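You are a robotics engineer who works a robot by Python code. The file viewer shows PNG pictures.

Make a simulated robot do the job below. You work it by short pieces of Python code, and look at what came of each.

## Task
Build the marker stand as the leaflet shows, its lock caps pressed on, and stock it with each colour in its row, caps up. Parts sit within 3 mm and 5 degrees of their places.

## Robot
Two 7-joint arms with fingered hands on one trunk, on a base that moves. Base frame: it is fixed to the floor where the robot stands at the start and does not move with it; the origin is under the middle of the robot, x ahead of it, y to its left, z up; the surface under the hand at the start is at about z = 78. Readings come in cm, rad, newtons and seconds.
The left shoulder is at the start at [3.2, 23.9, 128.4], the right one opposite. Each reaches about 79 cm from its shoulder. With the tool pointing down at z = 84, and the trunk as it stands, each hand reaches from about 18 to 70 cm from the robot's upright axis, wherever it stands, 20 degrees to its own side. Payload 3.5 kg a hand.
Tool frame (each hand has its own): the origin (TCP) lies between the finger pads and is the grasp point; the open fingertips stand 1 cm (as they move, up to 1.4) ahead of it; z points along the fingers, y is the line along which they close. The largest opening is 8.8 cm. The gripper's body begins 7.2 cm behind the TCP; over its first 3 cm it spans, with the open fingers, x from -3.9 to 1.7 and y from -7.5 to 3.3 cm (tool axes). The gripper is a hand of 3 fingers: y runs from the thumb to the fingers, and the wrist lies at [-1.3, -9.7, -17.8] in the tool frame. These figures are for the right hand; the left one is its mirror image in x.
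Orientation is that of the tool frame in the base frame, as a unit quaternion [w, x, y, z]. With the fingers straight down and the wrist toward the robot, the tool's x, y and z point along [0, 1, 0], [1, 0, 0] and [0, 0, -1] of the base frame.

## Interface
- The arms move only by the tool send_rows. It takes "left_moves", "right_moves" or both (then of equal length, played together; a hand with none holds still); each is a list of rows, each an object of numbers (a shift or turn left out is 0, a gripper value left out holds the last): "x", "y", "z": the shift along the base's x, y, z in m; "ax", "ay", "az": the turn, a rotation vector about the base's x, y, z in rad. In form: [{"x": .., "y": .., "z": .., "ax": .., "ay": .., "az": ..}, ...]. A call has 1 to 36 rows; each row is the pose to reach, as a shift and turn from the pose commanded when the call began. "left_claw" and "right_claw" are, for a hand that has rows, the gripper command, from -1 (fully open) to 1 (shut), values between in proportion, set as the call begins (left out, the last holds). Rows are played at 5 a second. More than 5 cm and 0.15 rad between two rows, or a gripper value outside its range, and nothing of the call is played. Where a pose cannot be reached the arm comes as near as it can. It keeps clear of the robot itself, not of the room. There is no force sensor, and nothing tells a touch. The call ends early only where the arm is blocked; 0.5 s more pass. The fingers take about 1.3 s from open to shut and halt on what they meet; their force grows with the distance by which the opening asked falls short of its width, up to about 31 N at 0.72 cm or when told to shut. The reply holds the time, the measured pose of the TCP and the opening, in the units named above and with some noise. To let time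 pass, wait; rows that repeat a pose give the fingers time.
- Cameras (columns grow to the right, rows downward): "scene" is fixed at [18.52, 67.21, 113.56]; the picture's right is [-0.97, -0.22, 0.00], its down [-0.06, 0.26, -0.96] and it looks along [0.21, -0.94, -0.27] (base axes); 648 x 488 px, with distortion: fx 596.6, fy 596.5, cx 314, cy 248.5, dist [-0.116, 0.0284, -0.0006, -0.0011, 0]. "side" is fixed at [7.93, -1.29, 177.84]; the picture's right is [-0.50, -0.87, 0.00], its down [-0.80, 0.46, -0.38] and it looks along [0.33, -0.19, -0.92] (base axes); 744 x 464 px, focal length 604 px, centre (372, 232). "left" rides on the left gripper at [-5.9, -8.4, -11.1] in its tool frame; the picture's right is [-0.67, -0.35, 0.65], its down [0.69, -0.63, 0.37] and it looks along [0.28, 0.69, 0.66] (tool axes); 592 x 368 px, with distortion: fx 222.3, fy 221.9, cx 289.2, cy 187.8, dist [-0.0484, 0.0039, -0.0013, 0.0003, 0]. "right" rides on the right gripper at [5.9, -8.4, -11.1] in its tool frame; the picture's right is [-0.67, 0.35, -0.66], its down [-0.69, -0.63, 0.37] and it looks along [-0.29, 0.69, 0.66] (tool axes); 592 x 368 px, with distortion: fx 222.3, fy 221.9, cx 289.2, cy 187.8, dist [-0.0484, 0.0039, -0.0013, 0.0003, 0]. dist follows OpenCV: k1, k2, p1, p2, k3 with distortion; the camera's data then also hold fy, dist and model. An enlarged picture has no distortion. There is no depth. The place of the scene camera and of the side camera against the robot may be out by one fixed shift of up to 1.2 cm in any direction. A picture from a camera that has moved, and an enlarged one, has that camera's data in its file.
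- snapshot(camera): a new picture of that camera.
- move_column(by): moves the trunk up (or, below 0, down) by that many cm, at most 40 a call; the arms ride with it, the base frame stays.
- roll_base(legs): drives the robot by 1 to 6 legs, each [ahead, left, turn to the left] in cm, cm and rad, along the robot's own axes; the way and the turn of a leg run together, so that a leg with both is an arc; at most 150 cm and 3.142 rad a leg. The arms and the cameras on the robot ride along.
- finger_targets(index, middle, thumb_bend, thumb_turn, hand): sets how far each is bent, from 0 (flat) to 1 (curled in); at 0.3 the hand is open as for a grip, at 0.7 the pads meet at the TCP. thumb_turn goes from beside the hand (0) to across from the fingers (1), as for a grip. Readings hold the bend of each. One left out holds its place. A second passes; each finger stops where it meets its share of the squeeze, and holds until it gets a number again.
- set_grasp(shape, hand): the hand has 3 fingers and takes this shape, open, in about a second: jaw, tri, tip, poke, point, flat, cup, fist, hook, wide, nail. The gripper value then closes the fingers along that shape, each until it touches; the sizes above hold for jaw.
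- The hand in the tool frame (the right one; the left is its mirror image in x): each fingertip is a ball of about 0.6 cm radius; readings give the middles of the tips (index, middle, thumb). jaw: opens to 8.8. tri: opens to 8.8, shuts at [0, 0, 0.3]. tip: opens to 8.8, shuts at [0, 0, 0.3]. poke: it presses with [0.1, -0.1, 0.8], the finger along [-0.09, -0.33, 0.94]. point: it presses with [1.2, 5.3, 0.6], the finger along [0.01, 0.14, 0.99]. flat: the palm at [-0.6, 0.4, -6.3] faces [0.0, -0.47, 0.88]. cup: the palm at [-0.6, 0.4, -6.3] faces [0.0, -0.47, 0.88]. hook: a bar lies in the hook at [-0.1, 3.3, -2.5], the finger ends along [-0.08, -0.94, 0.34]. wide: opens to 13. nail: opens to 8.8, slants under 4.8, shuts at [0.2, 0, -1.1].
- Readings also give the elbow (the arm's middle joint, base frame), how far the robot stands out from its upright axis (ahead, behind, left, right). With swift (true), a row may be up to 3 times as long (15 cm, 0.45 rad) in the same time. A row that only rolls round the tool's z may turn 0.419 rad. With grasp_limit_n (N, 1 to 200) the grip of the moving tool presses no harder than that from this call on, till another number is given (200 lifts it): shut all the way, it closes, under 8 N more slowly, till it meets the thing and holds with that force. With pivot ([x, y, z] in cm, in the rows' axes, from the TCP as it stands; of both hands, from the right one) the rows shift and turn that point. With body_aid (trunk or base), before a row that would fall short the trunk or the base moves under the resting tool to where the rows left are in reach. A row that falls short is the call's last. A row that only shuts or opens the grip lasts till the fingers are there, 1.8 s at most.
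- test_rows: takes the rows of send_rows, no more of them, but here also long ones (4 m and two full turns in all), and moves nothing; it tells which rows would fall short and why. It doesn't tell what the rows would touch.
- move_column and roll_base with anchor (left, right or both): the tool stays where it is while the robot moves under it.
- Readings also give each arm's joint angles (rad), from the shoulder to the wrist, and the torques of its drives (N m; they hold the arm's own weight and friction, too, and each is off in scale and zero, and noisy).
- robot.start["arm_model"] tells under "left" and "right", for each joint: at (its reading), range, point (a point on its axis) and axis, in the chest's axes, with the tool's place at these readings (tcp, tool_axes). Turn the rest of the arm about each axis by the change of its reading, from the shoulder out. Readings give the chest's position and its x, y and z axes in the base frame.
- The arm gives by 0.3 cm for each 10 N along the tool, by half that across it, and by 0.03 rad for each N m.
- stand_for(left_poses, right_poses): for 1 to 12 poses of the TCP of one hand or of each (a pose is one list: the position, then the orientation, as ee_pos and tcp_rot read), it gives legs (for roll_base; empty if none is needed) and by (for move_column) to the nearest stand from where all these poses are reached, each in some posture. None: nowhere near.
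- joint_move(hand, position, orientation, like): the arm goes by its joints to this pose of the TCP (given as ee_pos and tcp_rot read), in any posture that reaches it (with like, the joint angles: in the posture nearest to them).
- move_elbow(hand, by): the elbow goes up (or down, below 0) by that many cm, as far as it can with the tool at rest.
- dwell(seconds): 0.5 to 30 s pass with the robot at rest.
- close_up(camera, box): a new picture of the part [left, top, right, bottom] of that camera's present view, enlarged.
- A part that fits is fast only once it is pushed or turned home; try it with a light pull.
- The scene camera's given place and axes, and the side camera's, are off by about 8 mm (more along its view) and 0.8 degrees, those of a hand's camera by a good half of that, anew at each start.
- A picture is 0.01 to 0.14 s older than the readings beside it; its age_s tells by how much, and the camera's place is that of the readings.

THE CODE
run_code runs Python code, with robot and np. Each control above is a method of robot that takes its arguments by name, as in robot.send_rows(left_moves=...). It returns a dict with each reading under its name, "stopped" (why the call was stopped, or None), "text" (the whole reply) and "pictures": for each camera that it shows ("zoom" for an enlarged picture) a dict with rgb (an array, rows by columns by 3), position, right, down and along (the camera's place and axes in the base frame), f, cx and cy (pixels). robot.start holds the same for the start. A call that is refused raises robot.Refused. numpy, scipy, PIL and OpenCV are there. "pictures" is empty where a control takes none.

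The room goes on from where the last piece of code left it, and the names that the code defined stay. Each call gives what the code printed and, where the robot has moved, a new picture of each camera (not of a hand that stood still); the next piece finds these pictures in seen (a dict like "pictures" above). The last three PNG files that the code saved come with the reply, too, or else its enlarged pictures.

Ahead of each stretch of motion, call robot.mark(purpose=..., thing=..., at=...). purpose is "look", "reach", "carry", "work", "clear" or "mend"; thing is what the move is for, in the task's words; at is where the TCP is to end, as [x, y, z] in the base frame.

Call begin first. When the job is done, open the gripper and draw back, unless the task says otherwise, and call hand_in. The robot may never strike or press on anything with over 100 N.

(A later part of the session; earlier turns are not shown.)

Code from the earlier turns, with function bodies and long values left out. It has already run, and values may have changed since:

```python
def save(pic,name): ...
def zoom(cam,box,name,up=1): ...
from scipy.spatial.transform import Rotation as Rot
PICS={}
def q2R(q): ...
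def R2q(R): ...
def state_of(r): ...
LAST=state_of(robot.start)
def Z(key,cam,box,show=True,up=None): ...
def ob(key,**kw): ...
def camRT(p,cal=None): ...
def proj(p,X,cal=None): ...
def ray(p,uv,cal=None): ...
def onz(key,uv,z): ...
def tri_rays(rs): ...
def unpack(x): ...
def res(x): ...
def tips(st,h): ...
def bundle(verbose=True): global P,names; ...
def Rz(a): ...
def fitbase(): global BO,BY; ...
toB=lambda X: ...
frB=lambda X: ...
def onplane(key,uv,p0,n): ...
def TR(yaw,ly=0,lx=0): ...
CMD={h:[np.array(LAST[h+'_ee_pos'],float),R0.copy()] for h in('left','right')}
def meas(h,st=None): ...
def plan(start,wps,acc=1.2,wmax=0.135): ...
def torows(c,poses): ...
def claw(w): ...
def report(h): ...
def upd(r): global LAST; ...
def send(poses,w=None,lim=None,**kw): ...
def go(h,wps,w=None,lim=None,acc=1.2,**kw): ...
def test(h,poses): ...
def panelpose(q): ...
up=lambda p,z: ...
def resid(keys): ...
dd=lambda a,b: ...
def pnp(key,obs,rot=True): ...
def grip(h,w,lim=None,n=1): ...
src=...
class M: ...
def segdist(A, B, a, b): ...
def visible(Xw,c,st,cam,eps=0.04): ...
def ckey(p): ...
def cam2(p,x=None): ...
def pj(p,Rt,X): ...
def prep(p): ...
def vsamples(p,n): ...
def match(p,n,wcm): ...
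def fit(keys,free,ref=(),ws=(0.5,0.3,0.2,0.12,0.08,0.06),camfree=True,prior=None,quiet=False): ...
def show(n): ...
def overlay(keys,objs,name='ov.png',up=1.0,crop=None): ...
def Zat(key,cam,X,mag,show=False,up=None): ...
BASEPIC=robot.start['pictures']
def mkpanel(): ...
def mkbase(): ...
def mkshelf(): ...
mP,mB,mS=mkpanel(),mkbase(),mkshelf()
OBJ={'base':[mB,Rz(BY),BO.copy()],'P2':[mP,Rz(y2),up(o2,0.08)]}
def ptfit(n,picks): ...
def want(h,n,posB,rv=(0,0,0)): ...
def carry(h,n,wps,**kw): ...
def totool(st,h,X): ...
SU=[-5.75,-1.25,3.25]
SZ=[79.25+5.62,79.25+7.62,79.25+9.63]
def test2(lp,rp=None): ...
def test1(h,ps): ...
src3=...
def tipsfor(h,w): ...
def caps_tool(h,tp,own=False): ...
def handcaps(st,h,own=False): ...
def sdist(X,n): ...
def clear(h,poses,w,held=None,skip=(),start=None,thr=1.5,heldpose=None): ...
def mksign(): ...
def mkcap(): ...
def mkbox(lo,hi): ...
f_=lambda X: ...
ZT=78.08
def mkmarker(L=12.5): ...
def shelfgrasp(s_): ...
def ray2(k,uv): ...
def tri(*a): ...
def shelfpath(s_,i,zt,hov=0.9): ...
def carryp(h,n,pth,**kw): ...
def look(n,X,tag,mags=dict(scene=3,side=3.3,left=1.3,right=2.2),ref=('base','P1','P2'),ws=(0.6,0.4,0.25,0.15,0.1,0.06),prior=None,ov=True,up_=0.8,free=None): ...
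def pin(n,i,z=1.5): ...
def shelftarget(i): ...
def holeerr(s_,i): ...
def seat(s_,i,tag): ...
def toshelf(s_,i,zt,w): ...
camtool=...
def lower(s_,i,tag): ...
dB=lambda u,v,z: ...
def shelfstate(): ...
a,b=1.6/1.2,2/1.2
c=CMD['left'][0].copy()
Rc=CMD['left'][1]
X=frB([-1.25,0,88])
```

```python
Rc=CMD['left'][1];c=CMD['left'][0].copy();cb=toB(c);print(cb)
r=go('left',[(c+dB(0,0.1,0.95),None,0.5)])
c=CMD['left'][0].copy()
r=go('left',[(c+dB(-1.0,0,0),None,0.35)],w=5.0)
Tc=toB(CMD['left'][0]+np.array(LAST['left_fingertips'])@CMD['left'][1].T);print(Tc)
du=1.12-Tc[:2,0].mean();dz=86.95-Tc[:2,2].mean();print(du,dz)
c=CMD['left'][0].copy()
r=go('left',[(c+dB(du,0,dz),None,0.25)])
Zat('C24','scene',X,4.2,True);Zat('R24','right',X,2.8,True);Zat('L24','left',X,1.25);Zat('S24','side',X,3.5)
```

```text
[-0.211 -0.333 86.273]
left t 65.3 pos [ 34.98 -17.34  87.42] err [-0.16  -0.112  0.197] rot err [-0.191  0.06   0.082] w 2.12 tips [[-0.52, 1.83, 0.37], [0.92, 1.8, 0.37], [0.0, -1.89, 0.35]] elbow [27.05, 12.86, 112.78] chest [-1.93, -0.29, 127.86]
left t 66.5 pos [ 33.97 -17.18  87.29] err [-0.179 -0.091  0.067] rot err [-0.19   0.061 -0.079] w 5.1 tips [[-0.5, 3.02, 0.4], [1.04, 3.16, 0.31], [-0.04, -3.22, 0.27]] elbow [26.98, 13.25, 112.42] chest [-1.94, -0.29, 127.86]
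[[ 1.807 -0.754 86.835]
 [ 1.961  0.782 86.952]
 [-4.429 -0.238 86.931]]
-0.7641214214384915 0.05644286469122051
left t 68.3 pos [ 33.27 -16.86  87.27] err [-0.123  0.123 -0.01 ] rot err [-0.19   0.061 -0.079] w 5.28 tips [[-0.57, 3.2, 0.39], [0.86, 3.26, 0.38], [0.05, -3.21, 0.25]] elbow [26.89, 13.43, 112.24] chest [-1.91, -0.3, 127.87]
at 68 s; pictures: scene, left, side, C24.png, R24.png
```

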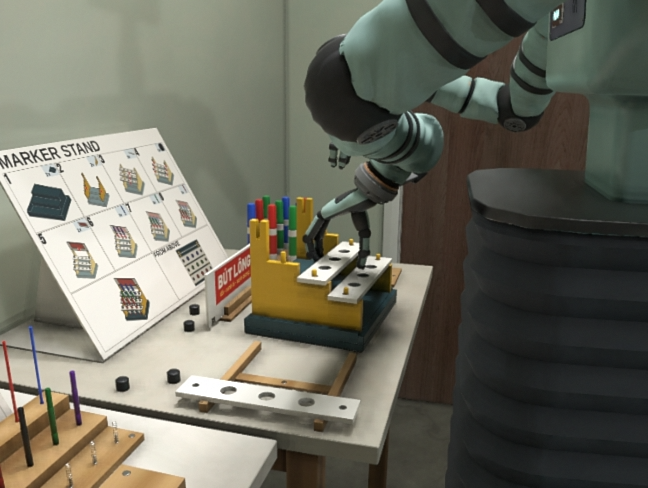

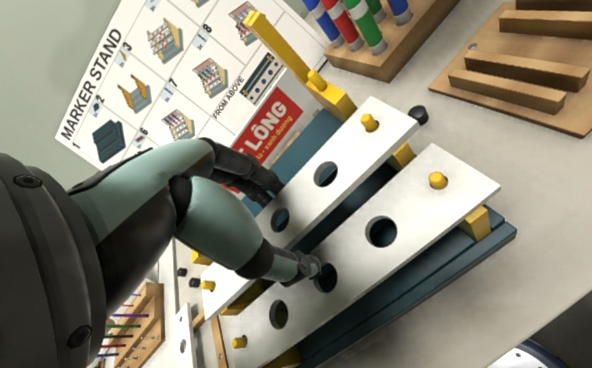

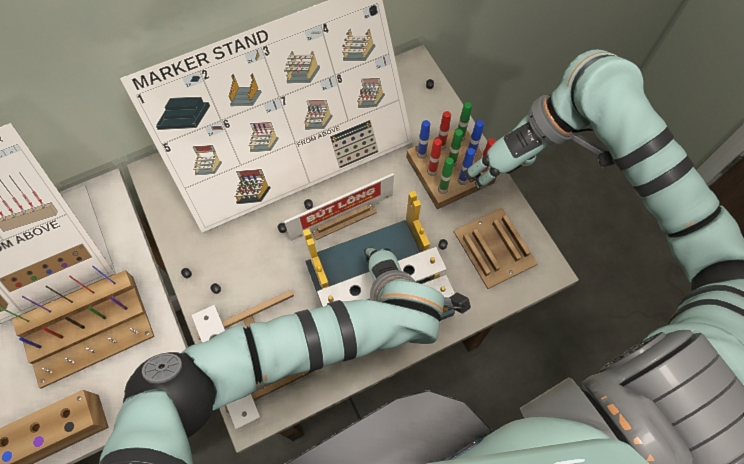

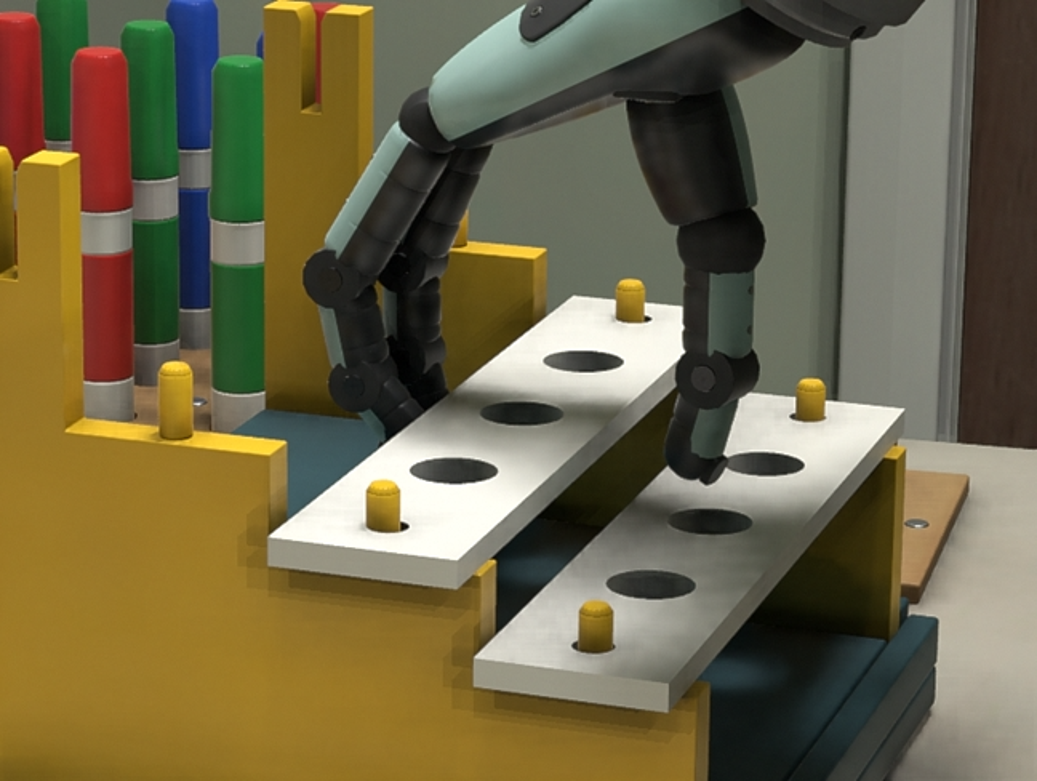

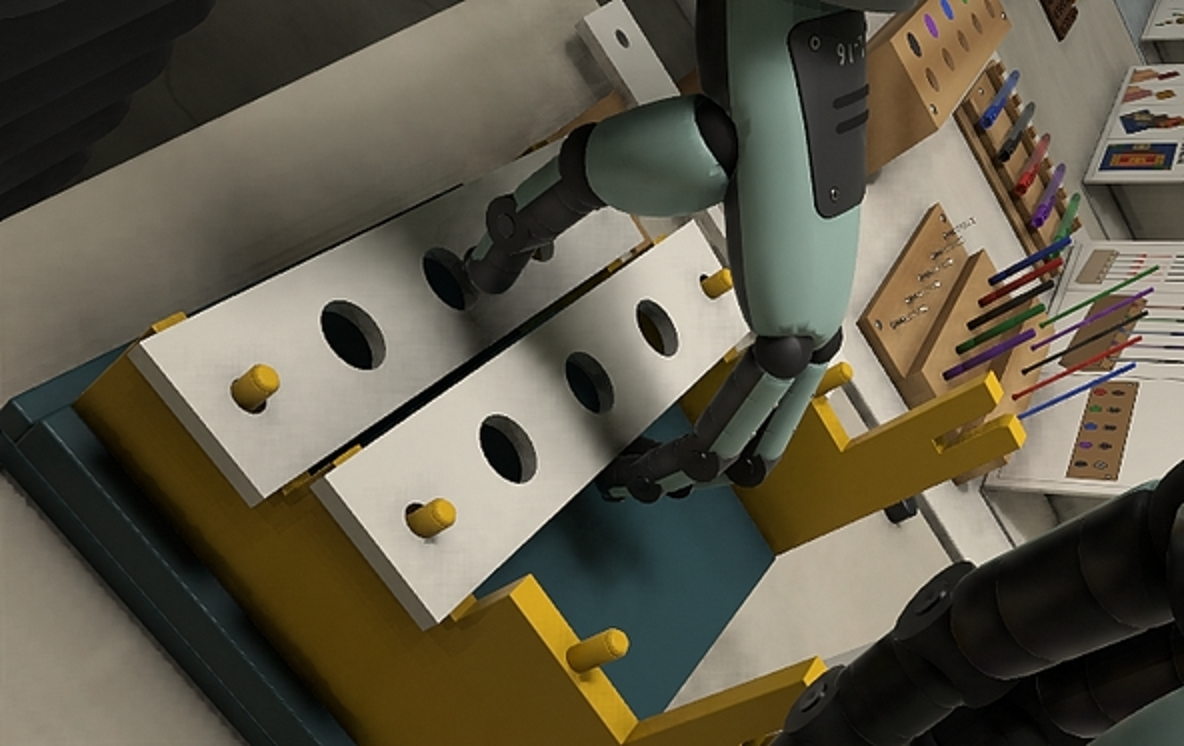

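```python
OBJ['s2']=[mS,Rz(BY),frB([-1.35,0,86.89])]
c=CMD['left'][0].copy();Rc=CMD['left'][1];g,Rg=shelfgrasp('s1');Rg=Rz(np.radians(-2))@Rg;g=g+[0,0,0.05]
rv=Rot.from_matrix(Rg@Rc.T).as_rotvec();part=lambda f:Rot.from_rotvec(rv*f).as_matrix()@Rc
pth=plan(CMD['left'],[(c+dB(0.55,0,0.1),None,0.6,0.3),(c+dB(0.6,0,3.0),None,1.5,1.5),(frB([-1.5,8.5,93.5]),part(0.3),3.2,4),(np.array([g[0]-0.3,g[1]-0.5,89]),Rg,3.2,4),(up(g,1.6),Rg,2.0)])
clear('left',pth[3:]+[(g,Rg)],5.0,start=pth[2]);r=test1('left',pth)
assert 'every row' in r['text']
robot.mark(purpose='reach',thing='third shelf',at=[float(x) for x in g])
r=send({'left':pth})
Zat('C25','scene',X,2.8);Zat('R25','right',X,1.8);Zat('S25','side',X,2.8);Z('L25','left',[190,60,520,340],show=False)
def refit_stand(keys,extra=(),ws=(0.2,0.12,0.08,0.06),ref=('sign',)):
    "the stand as one rigid body (x, y, yaw), then its parts"
    global BO,BY
    parts=[n for n in ('base','P1','P2')+tuple(extra)];m=M();Rb,tb=Rz(BY),frB([0,0,84]);Xs=[];Ts=[];keep={n:OBJ[n] for n in parts}
    for n in parts: mm,R,t=OBJ[n];Xs.append((mm.X@R.T+t-tb)@Rb);Ts.append(mm.T@R.T@Rb)
    m.X=np.concatenate(Xs);m.T=np.concatenate(Ts);OBJ['stand']=[m,Rb,tb]
    fit(keys,['stand'],ref,ws=ws,prior={'stand':[1,1,.002,.0001,.0001,.1]})
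    _,R1,t1=OBJ.pop('stand');a=Rot.from_matrix(R1@Rb.T).as_rotvec()[2];D=Rz(a);t1[2]=tb[2]
    for n in parts: OBJ[n]=[OBJ[n][0],D@OBJ[n][1],t1+D@(OBJ[n][2]-tb)]
    BY+=a;BO=np.array([t1[0],t1[1],0])
refit_stand(['C25','R25','S25'],extra=['s3'])
fit(['C25','R25','S25'],['P1','P2','s2','s3'],['base','sign'],ws=(0.15,0.1,0.06))
fit(['L25'],[],['base','s1','s2','s3','P1','P2'],ws=(0.5,0.3,0.2,0.12,0.08,0.06));print(camtool('left','L25'))
overlay(['C25','L25'],['s2','P1','P2','s1'],up=1)
```

```text
rows 18 clearances {('hand', 's1'): (0.41, 17, 'seg0'), ('hand', 'table'): (0.82, 17, 'seg0')}
every row is in reach
left t 72.7 pos [35.9  10.78 81.61] err [-0.317 -0.107  0.215] rot err [0.122 0.107 0.061] w 5.22 tips [[-0.36, 3.19, 0.32], [0.98, 3.01, 0.44], [0.05, -3.21, 0.25]] elbow [33.18, 30.48, 126.26] chest [-1.88, -0.13, 127.97]
inliers [('C25', 'stand', 1139, 0.85), ('R25', 'stand', 1313, 0.81), ('S25', 'stand', 1437, 0.81)]
 cam right [ 0.006 -0.057 -0.048] [-0.14   0.174 -0.012]
stand in stand frame [-0.083  0.01  84.001] rotvec deg [-0.001 -0.002 -0.068]
inliers [('C25', 'P1', 158, 0.96), ('C25', 'P2', 330, 0.97), ('C25', 's2', 455, 0.99), ('C25', 's3', 456, 0.99), ('R25', 'P1', 301, 0.85), ('R25', 'P2', 282, 0.95), ('R25', 's2', 456, 0.99), ('R25', 's3', 458, 0.99), ('S25', 'P1', 364, 0.9), ('S25', 'P2', 329, 0.95), ('S25', 's2', 456, 0.93), ('S25', 's3', 465, 0.93), ('S25', 'sign', 368, 0.35)]
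 cam side [-0.013  0.001 -0.001] [ 0.011  0.035 -0.028]
 cam right [-0.061 -0.067 -0.017] [-0.164  0.128  0.039]
 cam scene [-0.011  0.     0.003] [-0.004  0.02  -0.047]
P1 in stand frame [-0.041  8.521 79.226] rotvec deg [-0.035  0.005  0.229]
P2 in stand frame [-0.043 -8.52  79.285] rotvec deg [-0.175  0.107 -0.042]
s2 in stand frame [-1.386  0.023 86.899] rotvec deg [-0.173 -0.561  0.004]
s3 in stand frame [-5.727 -0.034 84.892] rotvec deg [-0.159 -0.8    0.04 ]
inliers []
 cam left [ 0.203 -0.096 -0.226] [-0.007  0.016 -0.209]
[ -6.319  -8.919 -11.02 ]
at 73 s; pictures: scene, left, side, ov.png
```

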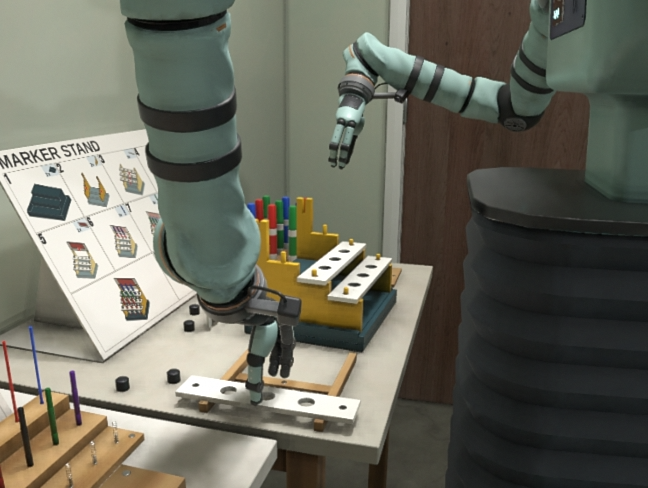

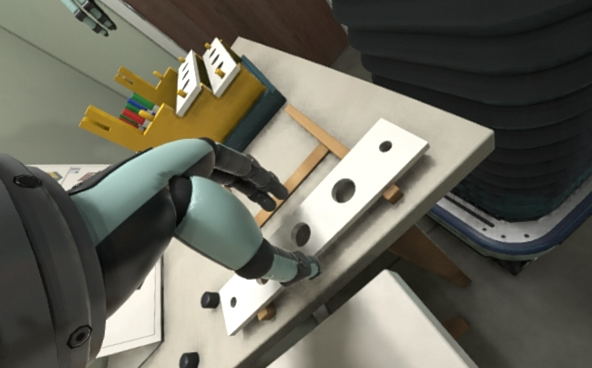

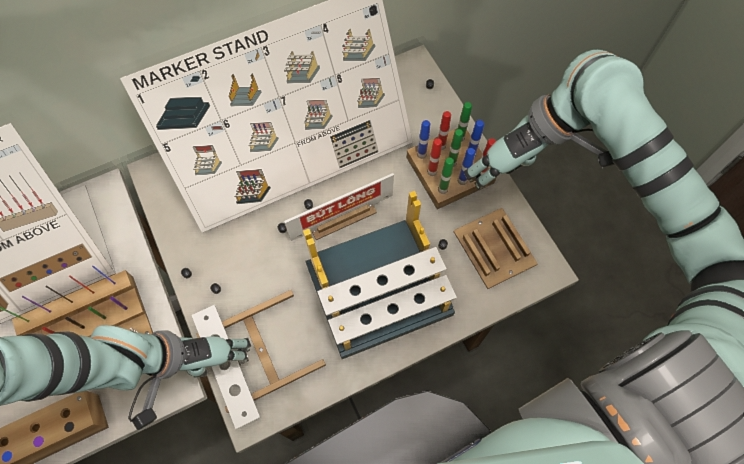

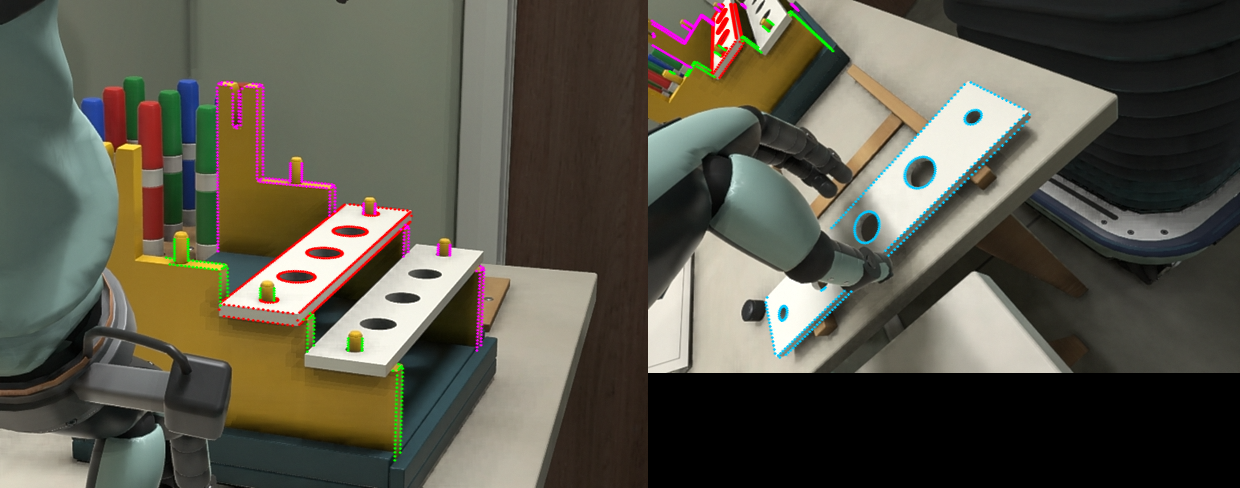

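```python
src=src.replace("else [.01]*3+[.0003]*3","else [.0005]*3+[.00001]*3");exec(src);exec(src3)
refit_stand(['C25','R25','S25'],extra=['s3','s2'],ref=())
fit(['C25','R25','S25'],['P1','P2','s2','s3','sign'],['base'],ws=(0.15,0.1,0.06))
r=go('left',[(g+[0.2,0.0,-0.03],Rg,1.0)])
r=grip('left',0,lim=20)
look('s1',OBJ['s1'][2],'a26',mags=dict(scene=3.3,side=3.3,left=1.4),ref=('base','P1','P2','cap1','cap2'),ws=(0.3,0.2,0.1,0.06),ov=False)
c=CMD['left'][0].copy();Rc=CMD['left'][1];m,R,t=OBJ['s1']
print('tips in shelf frame',(CMD['left'][0]+np.array(LAST['left_fingertips'])@CMD['left'][1].T-t)@R,camtool('left','a26left'))
e=want('left','s1',[2.2,0,SZ[2]+1.5+1.3]);rv=Rot.from_matrix(e[1]@Rc.T).as_rotvec();part=lambda f:Rot.from_rotvec(rv*f).as_matrix()@Rc
pth=plan(CMD['left'],[(up(c,1.5),None,1.0,0.5),(np.array([c[0]-0.3,c[1]-1,90.5]),part(0.25),2.6,3.5),(frB([0.0,12,93.6]),part(0.8),3.0,3.0),(frB([1.2,3.5,93.0]),e[1],2.6,2.0),(e[0],e[1],1.5)])
clear('left',pth,4.0,held='s1');r=test1('left',pth)
```

```text
inliers [('C25', 'stand', 1288, 0.97), ('R25', 'stand', 1611, 0.86), ('S25', 'stand', 1664, 0.91)]
 cam right [ 0.054 -0.081 -0.045] [-0.131  0.17   0.056]
stand in stand frame [ 0.095  0.003 83.998] rotvec deg [-0.002 -0.002  0.026]
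inliers [('C25', 'P1', 156, 0.97), ('C25', 'P2', 330, 0.95), ('C25', 's2', 455, 0.98), ('C25', 's3', 456, 0.98), ('R25', 'P1', 300, 0.84), ('R25', 'P2', 274, 0.96), ('R25', 's2', 457, 0.99), ('R25', 's3', 458, 0.99), ('R25', 'sign', 94, 0.93), ('S25', 'P1', 361, 0.9), ('S25', 'P2', 328, 0.94), ('S25', 's2', 457, 0.93), ('S25', 's3', 464, 0.91), ('S25', 'sign', 384, 0.9)]
 cam right [ 0.078 -0.085 -0.042] [-0.131  0.207  0.076]
P1 in stand frame [-0.05   8.523 79.212] rotvec deg [-0.033  0.037  0.231]
P2 in stand frame [-0.048 -8.52  79.274] rotvec deg [-0.134  0.126 -0.007]
s2 in stand frame [-1.393  0.025 86.891] rotvec deg [-0.173 -0.6    0.012]
s3 in stand frame [-5.735 -0.029 84.884] rotvec deg [-0.159 -0.83   0.051]
sign in stand frame [14.88   1.086 78.589] rotvec deg [-0.376 -0.205  4.64 ]
left t 73.8 pos [36.25 10.75 79.93] err [-0.167 -0.137  0.165] rot err [ 0.114 -0.007  0.061] w 5.22 tips [[-0.36, 3.19, 0.32], [0.98, 3.01, 0.44], [0.05, -3.21, 0.25]] elbow [33.06, 29.85, 124.36] chest [-1.88, -0.14, 127.97]
left t 75.3 pos [36.26 10.75 79.93] err [-0.157 -0.137  0.165] rot err [ 0.114 -0.007  0.175] w 3.13 tips [[-0.51, 2.08, 0.28], [0.87, 2.07, 0.33], [0.02, -2.58, 0.23]] elbow [33.06, 29.85, 124.36] chest [-1.87, -0.14, 127.97]
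inliers [('a26scene', 's1', 405, 1.0), ('a26side', 's1', 321, 0.83), ('a26side', 'base', 32, 0.06), ('a26left', 's1', 337, 0.97)]
 cam left [ 0.233 -0.015 -0.213] [ 0.113 -0.004  0.073]
s1 in stand frame [-2.979 27.98  79.187] rotvec deg [ -0.253   0.18  -86.704]
tips in shelf frame [[ 2.266 -0.522  0.294]
 [ 2.321  0.858  0.251]
 [-2.364  0.225  0.351]] [ -6.291  -8.864 -10.922]
rows 19 clearances {('hand', 'table'): (1.03, 0, 'seg0'), ('held', 'table'): (1.31, 0), ('hand', 'P1'): (0.29, 13, 'seg7'), ('held', 'P2'): (1.28, 18), ('held', 'P1'): (1.26, 18)}
every row is in reach
at 75 s; pictures: scene, left, side, 267_zoom.png, 268_zoom.png, 270_zoom.png
```

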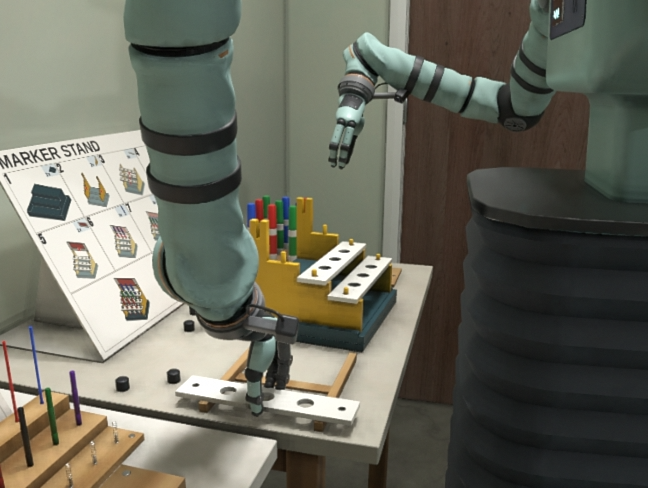

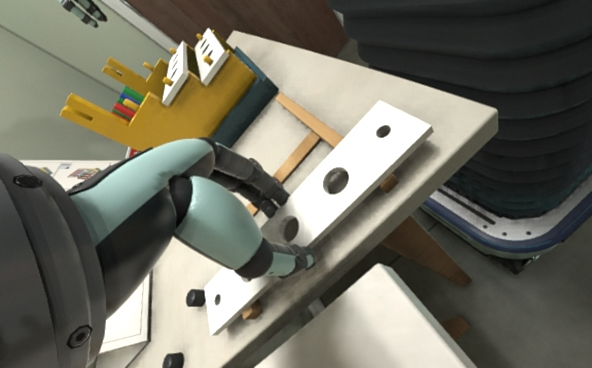

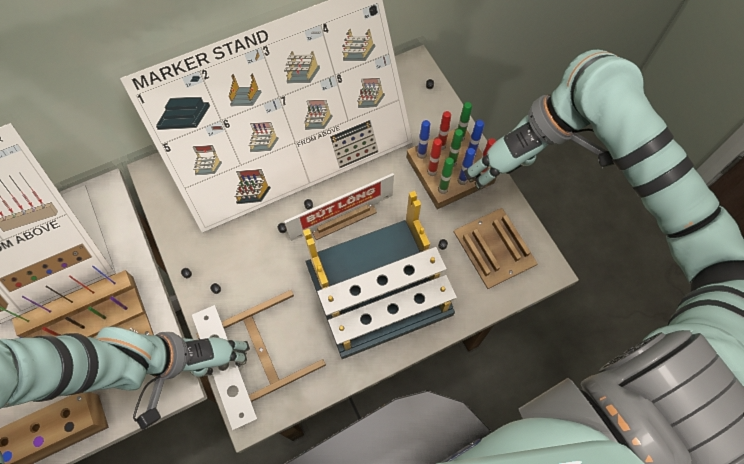

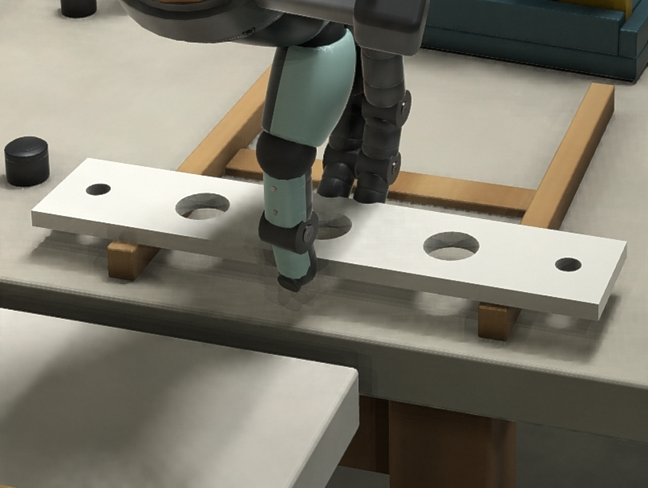

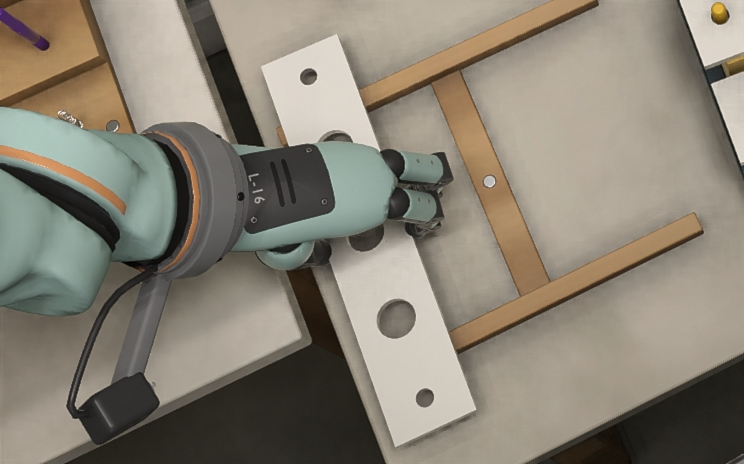

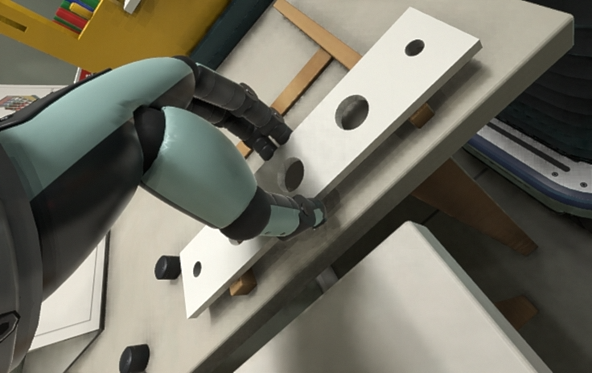

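```python
pth=plan(CMD['left'],[(up(c,1.5),None,1.0,0.5),(np.array([c[0]-0.8,c[1]-1,90.5]),part(0.25),2.6,3.5),(frB([-1.6,12,93.6]),part(0.8),3.0,3.0),(frB([-0.8,4.5,93.2]),e[1],2.6,2.5),(e[0],e[1],1.5)])
clear('left',pth,4.0,held='s1');r=test1('left',pth)
assert 'every row' in r['text']
robot.mark(purpose='carry',thing='third shelf',at=[float(x) for x in want('left','s1',[SU[2],0,SZ[2]])[0]])
r=carryp('left','s1',pth)
ks=look('s1',OBJ['s1'][2],'a27',ov=False,ref=('P1','P2','s2','s3'));holeerr('s1',2);overlay([ks[0],ks[3]],['s1','P1','P2'],up=0.9)
```

```text
rows 19 clearances {('hand', 'table'): (1.05, 0, 'seg0'), ('held', 'table'): (1.32, 0), ('held', 'P2'): (1.28, 18), ('held', 'P1'): (1.26, 18)}
every row is in reach
left t 79.6 pos [ 37.72 -17.24  92.51] err [-0.075  0.03   0.252] rot err [ 0.026 -0.191  0.144] w 3.0 tips [[-0.4, 2.15, 0.24], [0.9, 2.07, 0.48], [0.07, -2.57, 0.19]] elbow [28.8, 14.3, 115.23] chest [-1.9, -0.34, 127.95]
inliers [('a27scene', 's1', 366, 0.98), ('a27side', 's1', 57, 0.89), ('a27left', 's1', 338, 0.99), ('a27right', 's1', 369, 0.96)]
 cam left [ 0.066  0.136 -0.214] [-0.228  0.145  0.006]
 cam right [ 0.057 -0.072 -0.112] [-0.089  0.197  0.05 ]
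s1 in stand frame [ 2.079  0.149 91.702] rotvec deg [-1.572 -0.15  -0.442]
holes vs pins [array([-1.062,  0.104,  1.129]), array([-1.214,  0.147,  1.538])]
at 80 s; pictures: scene, left, side, ov.png
```

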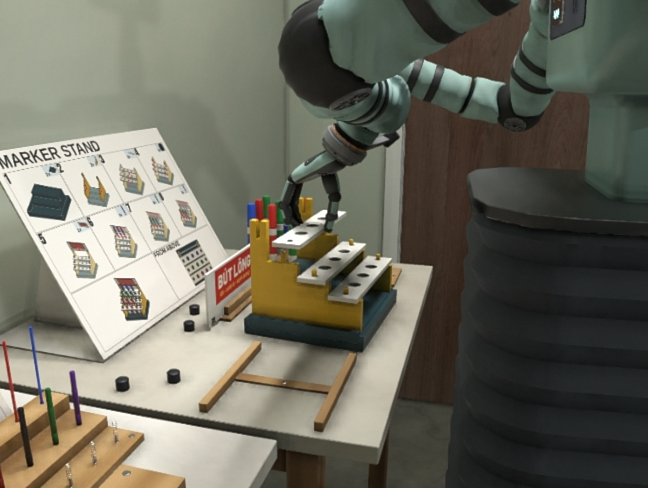

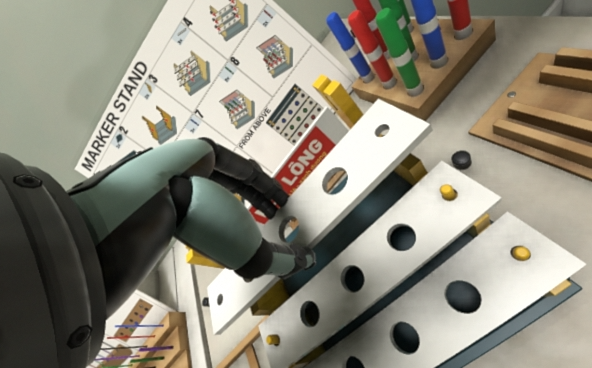

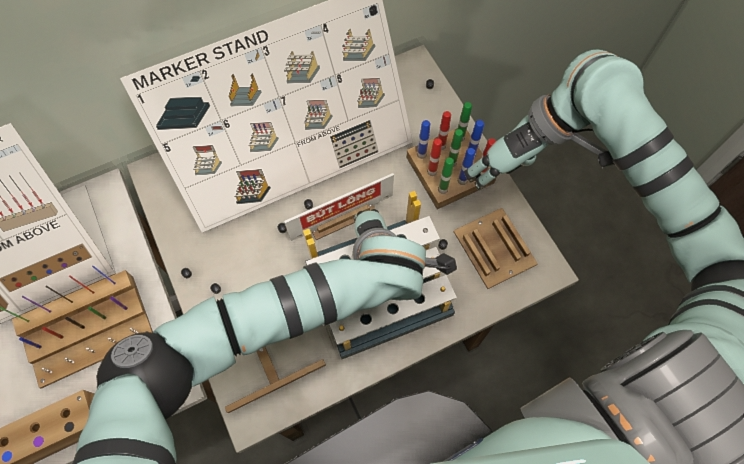

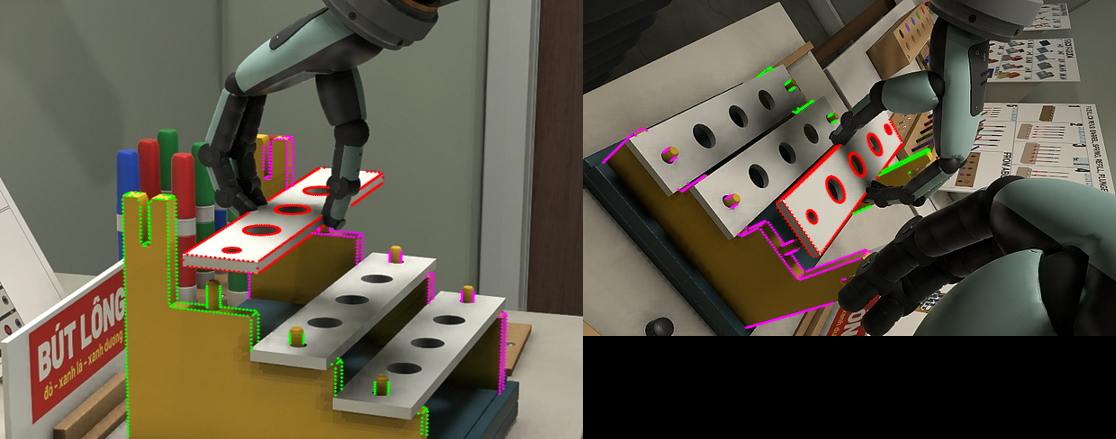

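```python
T,rv=shelftarget(2)
a=want('left','s1',T+[-0.02,0,2.1],rv);b=want('left','s1',up(T,1.7),rv)
r=carry('left','s1',[(a[0],a[1],0.5,0.25),(b[0],b[1],0.4)])
ks=look('s1',OBJ['s1'][2],'a28',ov=False,ref=('P1','P2','s2','s3'),ws=(0.25,0.15,0.1,0.06));e=holeerr('s1',2)
if np.linalg.norm(e[:,:2],axis=1).max()<0.13:
    a=want('left','s1',up(T,1.45),rv);b=want('left','s1',up(T,1.0),rv)
    r=carry('left','s1',[(a[0],a[1],0.25,0.05),(b[0],b[1],0.3)])
    ks=look('s1',OBJ['s1'][2],'a29',ov=False,ref=('P1','P2','s2','s3'),ws=(0.25,0.15,0.1,0.06));e=holeerr('s1',2)
overlay([ks[0],ks[3]],['s1','P1','P2'],up=0.9)
```

```text
left t 80.8 pos [ 38.73 -17.68  91.16] err [-0.174 -0.115  0.037] rot err [ 0.004 -0.022 -0.042] w 3.0 tips [[-0.4, 2.15, 0.24], [0.9, 2.07, 0.48], [0.07, -2.57, 0.19]] elbow [28.73, 12.76, 116.12] chest [-1.91, -0.16, 127.96]
inliers [('a28scene', 's1', 363, 0.98), ('a28side', 's1', 26, 1.0), ('a28left', 's1', 336, 0.96), ('a28right', 's1', 362, 0.99)]
 cam left [ 0.265  0.145 -0.049] [-0.23   0.207 -0.011]
 cam right [ 0.049 -0.068 -0.083] [-0.115  0.177  0.036]
s1 in stand frame [ 3.173  0.004 90.495] rotvec deg [0.007 0.117 0.024]
holes vs pins [array([-0.038, -0.038,  0.156]), array([-0.05 , -0.001,  0.097])]
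left t 81.7 pos [ 38.71 -17.64  90.61] err [-0.239 -0.088  0.113] rot err [ 0.026  0.094 -0.158] w 3.0 tips [[-0.4, 2.15, 0.24], [0.9, 2.07, 0.48], [0.07, -2.57, 0.19]] elbow [28.74, 12.76, 116.2] chest [-1.89, -0.15, 127.93]
inliers [('a29scene', 's1', 365, 0.99), ('a29side', 's1', 33, 1.0), ('a29left', 's1', 338, 0.96), ('a29right', 's1', 362, 0.98)]
 cam left [ 0.218  0.23  -0.064] [-0.227  0.169 -0.023]
 cam right [ 0.049 -0.064 -0.093] [-0.086  0.182  0.039]
s1 in stand frame [ 3.203  0.029 89.913] rotvec deg [ 0.006  0.082 -0.002]
holes vs pins [array([-0.004, -0.013, -0.426]), array([-0.024,  0.023, -0.485])]
at 82 s; pictures: scene, left, side, ov.png
```

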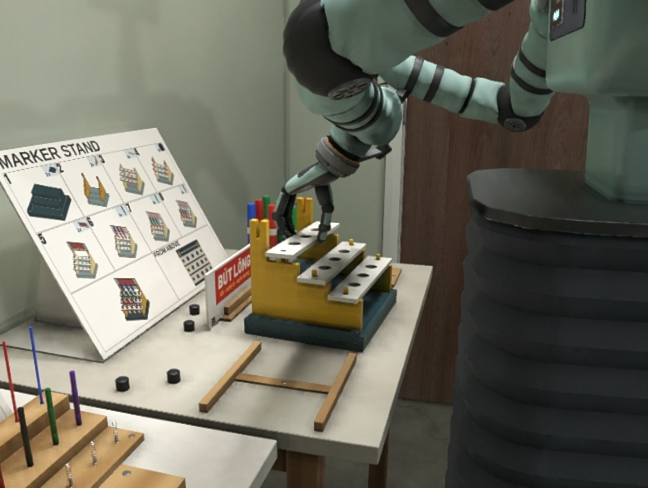

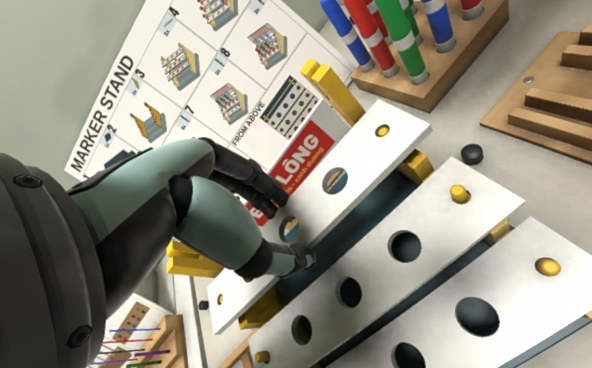

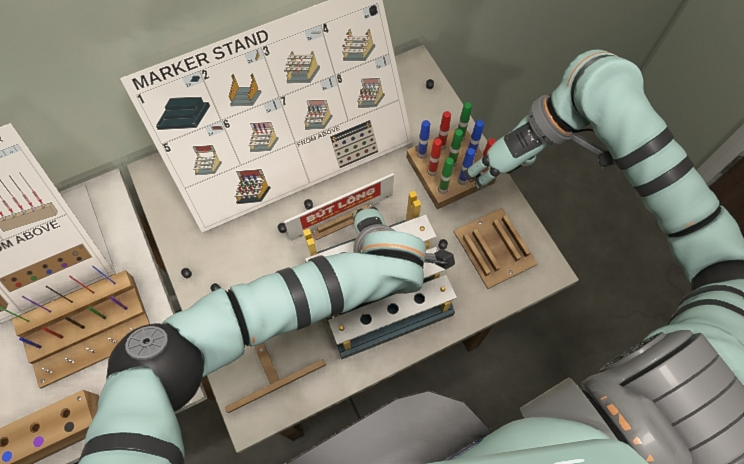

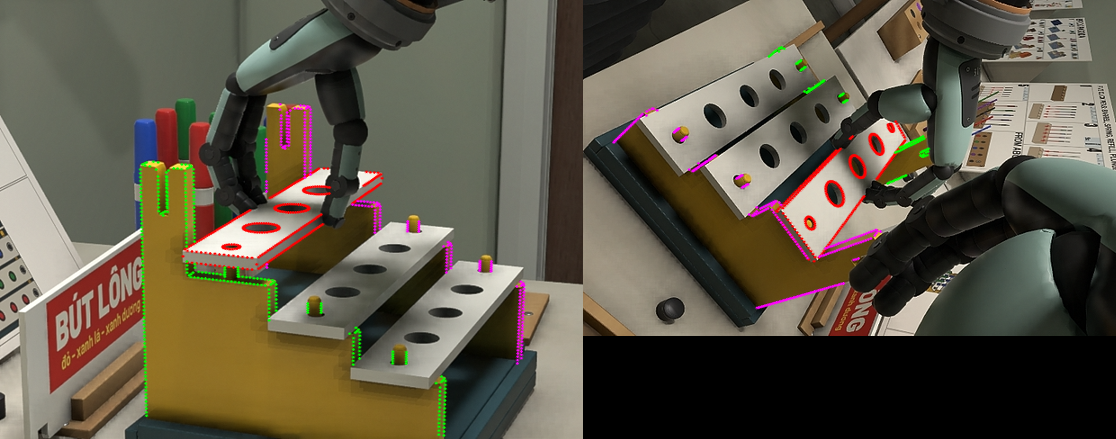

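```python
b=want('left','s1',up(T,-0.08),rv)
r=carry('left','s1',[(b[0],b[1],0.45)])
ks=look('s1',OBJ['s1'][2],'a30',ov=False,ref=('P1','P2','s2','s3'),ws=(0.25,0.15,0.1,0.06));e=holeerr('s1',2)
overlay([ks[0]],['s1','P1','P2'],up=0.9)
# leaflet as an obstacle
lb=np.array([58.82,-15.98,ZT]);ly=np.arctan2(60.173-57.468,-(5.023+36.98))+np.pi;ly=-np.arctan2(60.173-57.468,5.023+36.98)
Z('Lf1','scene',[100,110,260,230],show=False);pk=PICS['Lf1'];b0=dict(BASEPIC['side']);b0.update(cam='side',up=1);PICS['S0']=b0
tl=onplane('S0',(121,75),[60.173,5.023,ZT],Rz(ly)[:,1]);print('leaflet top left',tl)
dl=(tl-[60.173,5.023,ZT])@Rz(ly);al=np.arctan2(dl[0],dl[2]);print(np.degrees(al),np.linalg.norm(dl))
OBJ['leaf']=[mkbox((0,-21.1,0),(0.6,21.1,np.linalg.norm(dl))),Rz(ly)@Rot.from_euler('y',al).as_matrix(),lb]
def capgrasp(h,n,R):
    sg=1 if h=='right' else -1
    return up(OBJ[n][2],0.85)-R@np.array([-0.15*sg,0.08,0.28])
for h,n,yws in[('left','cap2',[-98]),('left','cap1',[-98]),('left','cap3',[-98,-80,-110]),('left','cap4',[-98,-80,-60]),('right','cap4',[82,60]),('right','cap5',[-8,15,30,45,60]),('right','cap6',[0,20,45,82])]:
    for yw in yws:
        R=TR(yw);g=capgrasp(h,n,R);print(h,n,yw,end=' ');clear(h,[(g,R)],3.0,skip=[n,'table'],start=(up(g,6),R),thr=2.5)
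for h,pn,yw in[('left','P1',-98),('right','P2',82),('left','P2',-98)]:
    for i in range(3):
        R=TR(yw);g=pin(pn,i,0.6+1.13);print(h,pn,i,end=' ');clear(h,[(g,R)],2.6,start=(up(g,6),R),thr=1.2)
for yw in(0,20,45,82):
    R=TR(yw);g=capgrasp('right','cap6',R);test1('right',[(up(g,20),R),(g,R)])
```

```text
left t 82.6 pos [ 38.6  -17.54  89.61] err [-0.361  0.018  0.238] rot err [ 0.117  0.087 -0.229] w 3.0 tips [[-0.46, 2.05, 0.31], [0.92, 2.1, 0.32], [-0.03, -2.6, 0.22]] elbow [28.59, 12.39, 115.42] chest [-1.9, -0.16, 127.93]
inliers [('a30scene', 's1', 355, 0.98), ('a30side', 's1', 37, 0.92), ('a30left', 's1', 324, 0.96), ('a30right', 's1', 356, 0.99)]
 cam right [ 0.064 -0.07  -0.087] [-0.099  0.199  0.044]
 cam left [ 0.125  0.107 -0.183] [-0.194  0.183  0.049]
s1 in stand frame [ 3.159  0.013 88.891] rotvec deg [-0.203 -0.306  0.246]
holes vs pins [array([-0.084, -0.029, -1.479]), array([-0.031,  0.008, -1.476])]
leaflet top left [ 77.431   3.912 102.409]
35.40621526597773 29.84864143425328
left cap2 -98 rows 1 clearances {}
left cap1 -98 rows 1 clearances {}
left cap3 -98 rows 1 clearances {('hand', 'sign'): (0.52, 0, 'seg4'), ('hand', 'cap4'): (1.94, 0, 'seg7')}
left cap3 -80 rows 1 clearances {('hand', 'sign'): (0.81, 0, 'seg14'), ('hand', 'cap4'): (1.96, 0, 'seg7')}
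left cap3 -110 rows 1 clearances {('hand', 'sign'): (-0.02, 0, 'seg4'), ('hand', 'cap4'): (2.23, 0, 'seg7')}
left cap4 -98 rows 1 clearances {('hand', 'leaf'): (2.4, 0, 'seg5')}
left cap4 -80 rows 1 clearances {('hand', 'P1'): (2.41, 0, 'seg16'), ('hand', 'sign'): (2.42, 0, 'seg13'), ('hand', 'cap3'): (2.2, 0, 'seg12'), ('hand', 'leaf'): (1.82, 0, 'seg5')}
left cap4 -60 rows 1 clearances {('hand', 'P1'): (-0.84, 0, 'seg16'), ('hand', 'sign'): (1.29, 0, 'seg13'), ('hand', 'leaf'): (1.26, 0, 'seg6'), ('hand', 's1'): (2.22, 0, 'seg16'), ('hand', 'cap3'): (2.39, 0, 'seg12')}
right cap4 82 rows 1 clearances {('hand', 'cap3'): (2.5, 0, 'seg2'), ('hand', 'leaf'): (2.11, 0, 'seg5')}
right cap4 60 rows 1 clearances {('hand', 'sign'): (1.65, 0, 'seg13'), ('hand', 'leaf'): (1.45, 0, 'seg6')}
right cap5 -8 rows 1 clearances {('hand', 's1'): (1.38, 0, 'seg14'), ('hand', 's2'): (1.9, 0, 'seg16'), ('hand', 'base'): (1.98, 0, 'seg2'), ('hand', 'P2'): (2.36, 0, 'seg14'), ('hand', 'blk'): (2.08, 0, 'seg9')}
right cap5 15 rows 1 clearances {('hand', 'base'): (1.05, 0, 'seg2'), ('hand', 'P2'): (1.65, 0, 'seg4'), ('hand', 's1'): (0.9, 0, 'seg4'), ('hand', 's2'): (2.49, 0, 'seg14')}
right cap5 30 rows 1 clearances {('hand', 'base'): (0.58, 0, 'seg3'), ('hand', 'P2'): (1.12, 0, 'seg4'), ('hand', 's1'): (0.53, 0, 'seg4'), ('hand', 's2'): (2.41, 0, 'seg14')}
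right cap5 45 rows 1 clearances {('hand', 'base'): (0.26, 0, 'seg3'), ('hand', 'P2'): (0.76, 0, 'seg4'), ('hand', 's1'): (0.31, 0, 'seg4'), ('hand', 's2'): (2.28, 0, 'seg14')}
right cap5 60 rows 1 clearances {('hand', 'base'): (0.09, 0, 'seg8'), ('hand', 'P2'): (0.32, 0, 'seg9'), ('hand', 's1'): (0.25, 0, 'seg4'), ('hand', 's2'): (2.06, 0, 'seg4')}
right cap6 0 rows 1 clearances {('hand', 'mk2'): (2.17, 0, 'seg16')}
right cap6 20 rows 1 clearances {('hand', 'mk3'): (0.86, 0, 'seg16'), ('hand', 'mk2'): (2.24, 0, 'seg16')}
right cap6 45 rows 1 clearances {}
right cap6 82 rows 1 clearances {}
left P1 0 rows 1 clearances {('hand', 's2'): (0.63, 0, 'seg7'), ('hand', 's3'): (0.19, 0, 'seg5'), ('hand', 'P1'): (0.98, 0, 'seg10')}
left P1 1 rows 1 clearances {('hand', 's1'): (0.65, 0, 'seg7'), ('hand', 's2'): (0.18, 0, 'seg5'), ('hand', 'P1'): (0.98, 0, 'seg10')}
left P1 2 rows 1 clearances {('hand', 's1'): (0.2, 0, 'seg5'), ('hand', 'P1'): (0.98, 0, 'seg10')}
right P2 0 rows 1 clearances {('hand', 's2'): (0.63, 0, 'seg7'), ('hand', 'P2'): (0.97, 0, 'seg10'), ('hand', 's3'): (0.22, 0, 'seg5')}
right P2 1 rows 1 clearances {('hand', 's1'): (0.69, 0, 'seg7'), ('hand', 'P2'): (0.97, 0, 'seg10'), ('hand', 's2'): (0.21, 0, 'seg5')}
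right P2 2 rows 1 clearances {('hand', 'P2'): (0.97, 0, 'seg10'), ('hand', 's1'): (0.21, 0, 'seg5')}
left P2 0 rows 1 clearances {('hand', 's2'): (1.01, 0, 'seg5'), ('hand', 'P2'): (0.98, 0, 'seg10'), ('hand', 's3'): (0.27, 0, 'seg10')}
left P2 1 rows 1 clearances {('hand', 'P2'): (0.98, 0, 'seg10'), ('hand', 's1'): (1.1, 0, 'seg5'), ('hand', 's2'): (0.24, 0, 'seg10')}
left P2 2 rows 1 clearances {('hand', 'P2'): (0.98, 0, 'seg10'), ('hand', 's1'): (0.24, 0, 'seg10')}
right hand would fall short: row 1, 2 (row 1: the arm is stretched; short by 0.7 cm and 0.035 rad; the last pose is in reach with the trunk moved by -20.0 cm; with body_aid the robot looks for a place from which the rows are in reach)
right hand would fall short: row 1, 2 (row 1: the arm is stretched; short by 3.7 cm and 0.122 rad; the last pose is in reach with the trunk moved by -25.0 cm; with body_aid the robot looks for a place from which the rows are in reach)
right hand would fall short: row 1, 2 (row 1: the arm is stretched; short by 8.0 cm and 0.175 rad; the last pose is in reach with the trunk moved by -30.0 cm; with body_aid the robot looks for a place from which the rows are in reach)
right hand would fall short: row 1, 2 (row 1: the arm is stretched; short by 12.3 cm and 0.07 rad; the last pose is in reach with the trunk moved by -35.0 cm; with body_aid the robot looks for a place from which the rows are in reach)
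at 83 s; pictures: scene, left, side, ov.png
```

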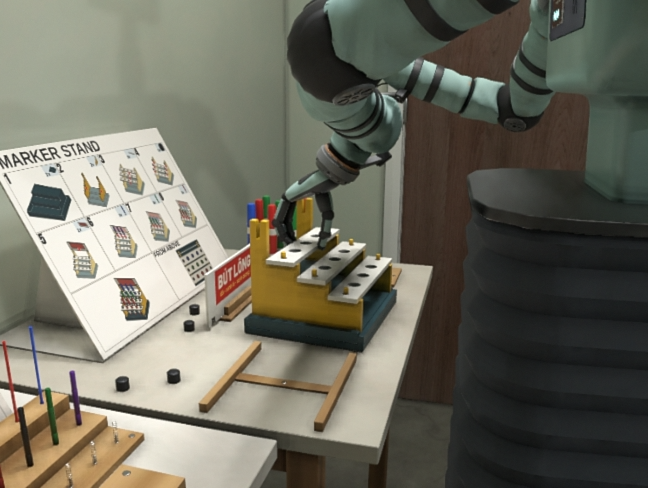

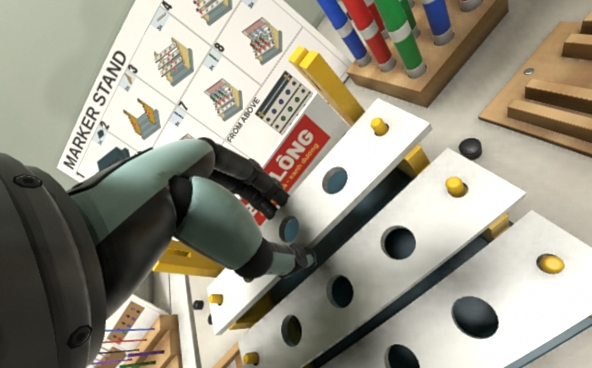

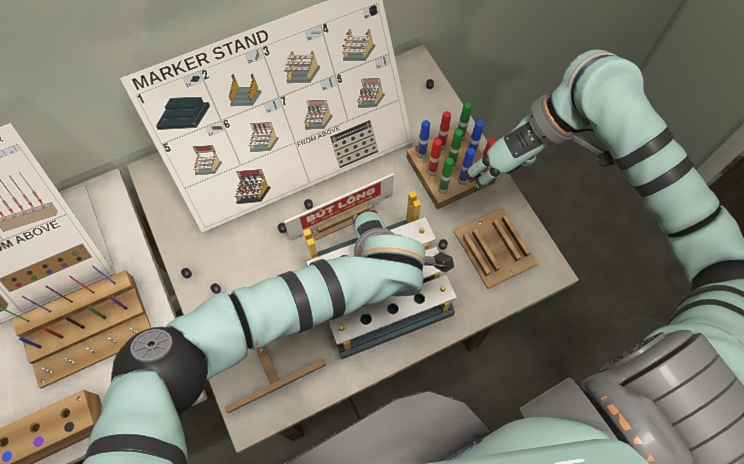

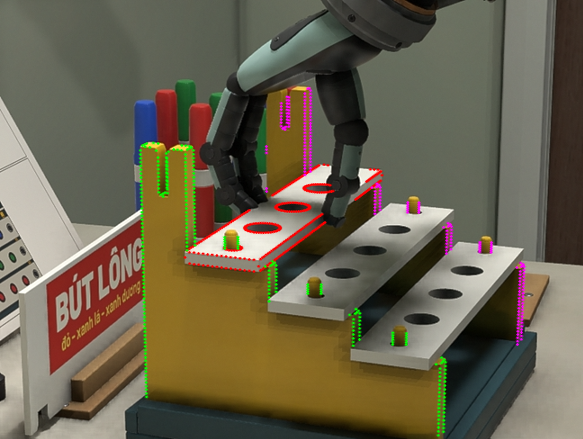

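```python
c=CMD['left'][0].copy();Rc=CMD['left'][1];Rg=TR(-98);g=capgrasp('left','cap2',Rg)
rv=Rot.from_matrix(Rg@Rc.T).as_rotvec();part=lambda f:Rot.from_rotvec(rv*f).as_matrix()@Rc
rel=[(up(c,0.08),Rc),(up(c,0.15),Rc),(up(c,0.2),Rc)]
pth=plan(rel[-1],[(up(c,7.5),None,2.2,3.0),(np.array([44,-3,97.5]),part(0.55),3.2,4),(up(g,9),Rg,3.2,4),(up(g,2.0),Rg,2.0)])
clear('left',pth[1:]+[(g,Rg)],5.0,start=pth[0]);r=test1('left',pth)
assert 'every row' in r['text']
robot.mark(purpose='clear',thing='third shelf',at=[float(x) for x in pth[4][0]])
r=send({'left':rel+pth[:5]},{'left':5.0})
robot.mark(purpose='reach',thing='first lock cap',at=[float(x) for x in g])
r=send({'left':pth[5:]},{'left':3.0})
Zat('L31','left',g,1.5);Zat('C31','scene',g,6);Zat('S31','side',g,6)
fit(['L31'],[],['cap1','cap2','cap3','cap4','sign','P1','s1','s2','s3'],ws=(0.5,0.3,0.2,0.12,0.08,0.06));print(camtool('left','L31'))
overlay(['L31','C31'],['cap2','sign','P1','cap1'],up=1.2)
```

```text
rows 20 clearances {('hand', 's1'): (0.89, 0, 'seg10'), ('hand', 'table'): (0.22, 19, 'seg0')}
every row is in reach
left t 85.7 pos [ 39.63 -15.31  97.  ] err [-0.145 -0.103  0.05 ] rot err [ 0.041 -0.25   0.237] w 4.97 tips [[-0.48, 3.14, 0.28], [1.02, 3.1, 0.4], [-0.03, -3.14, 0.23]] elbow [31.46, 16.85, 120.41] chest [-1.89, -0.16, 127.92]
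left t 89.1 pos [48.8   7.16 81.22] err [-0.223  0.011  0.021] rot err [0.122 0.106 0.204] w 2.99 tips [[-0.57, 2.19, 0.4], [0.91, 2.09, 0.3], [0.07, -2.23, 0.22]] elbow [28.62, 28.7, 112.48] chest [-1.84, -0.07, 127.92]
inliers []
 cam left [ 0.246 -0.055 -0.065] [ 0.251 -0.148 -0.015]
[ -6.337  -8.845 -10.975]
at 89 s; pictures: scene, left, side, ov.png
```

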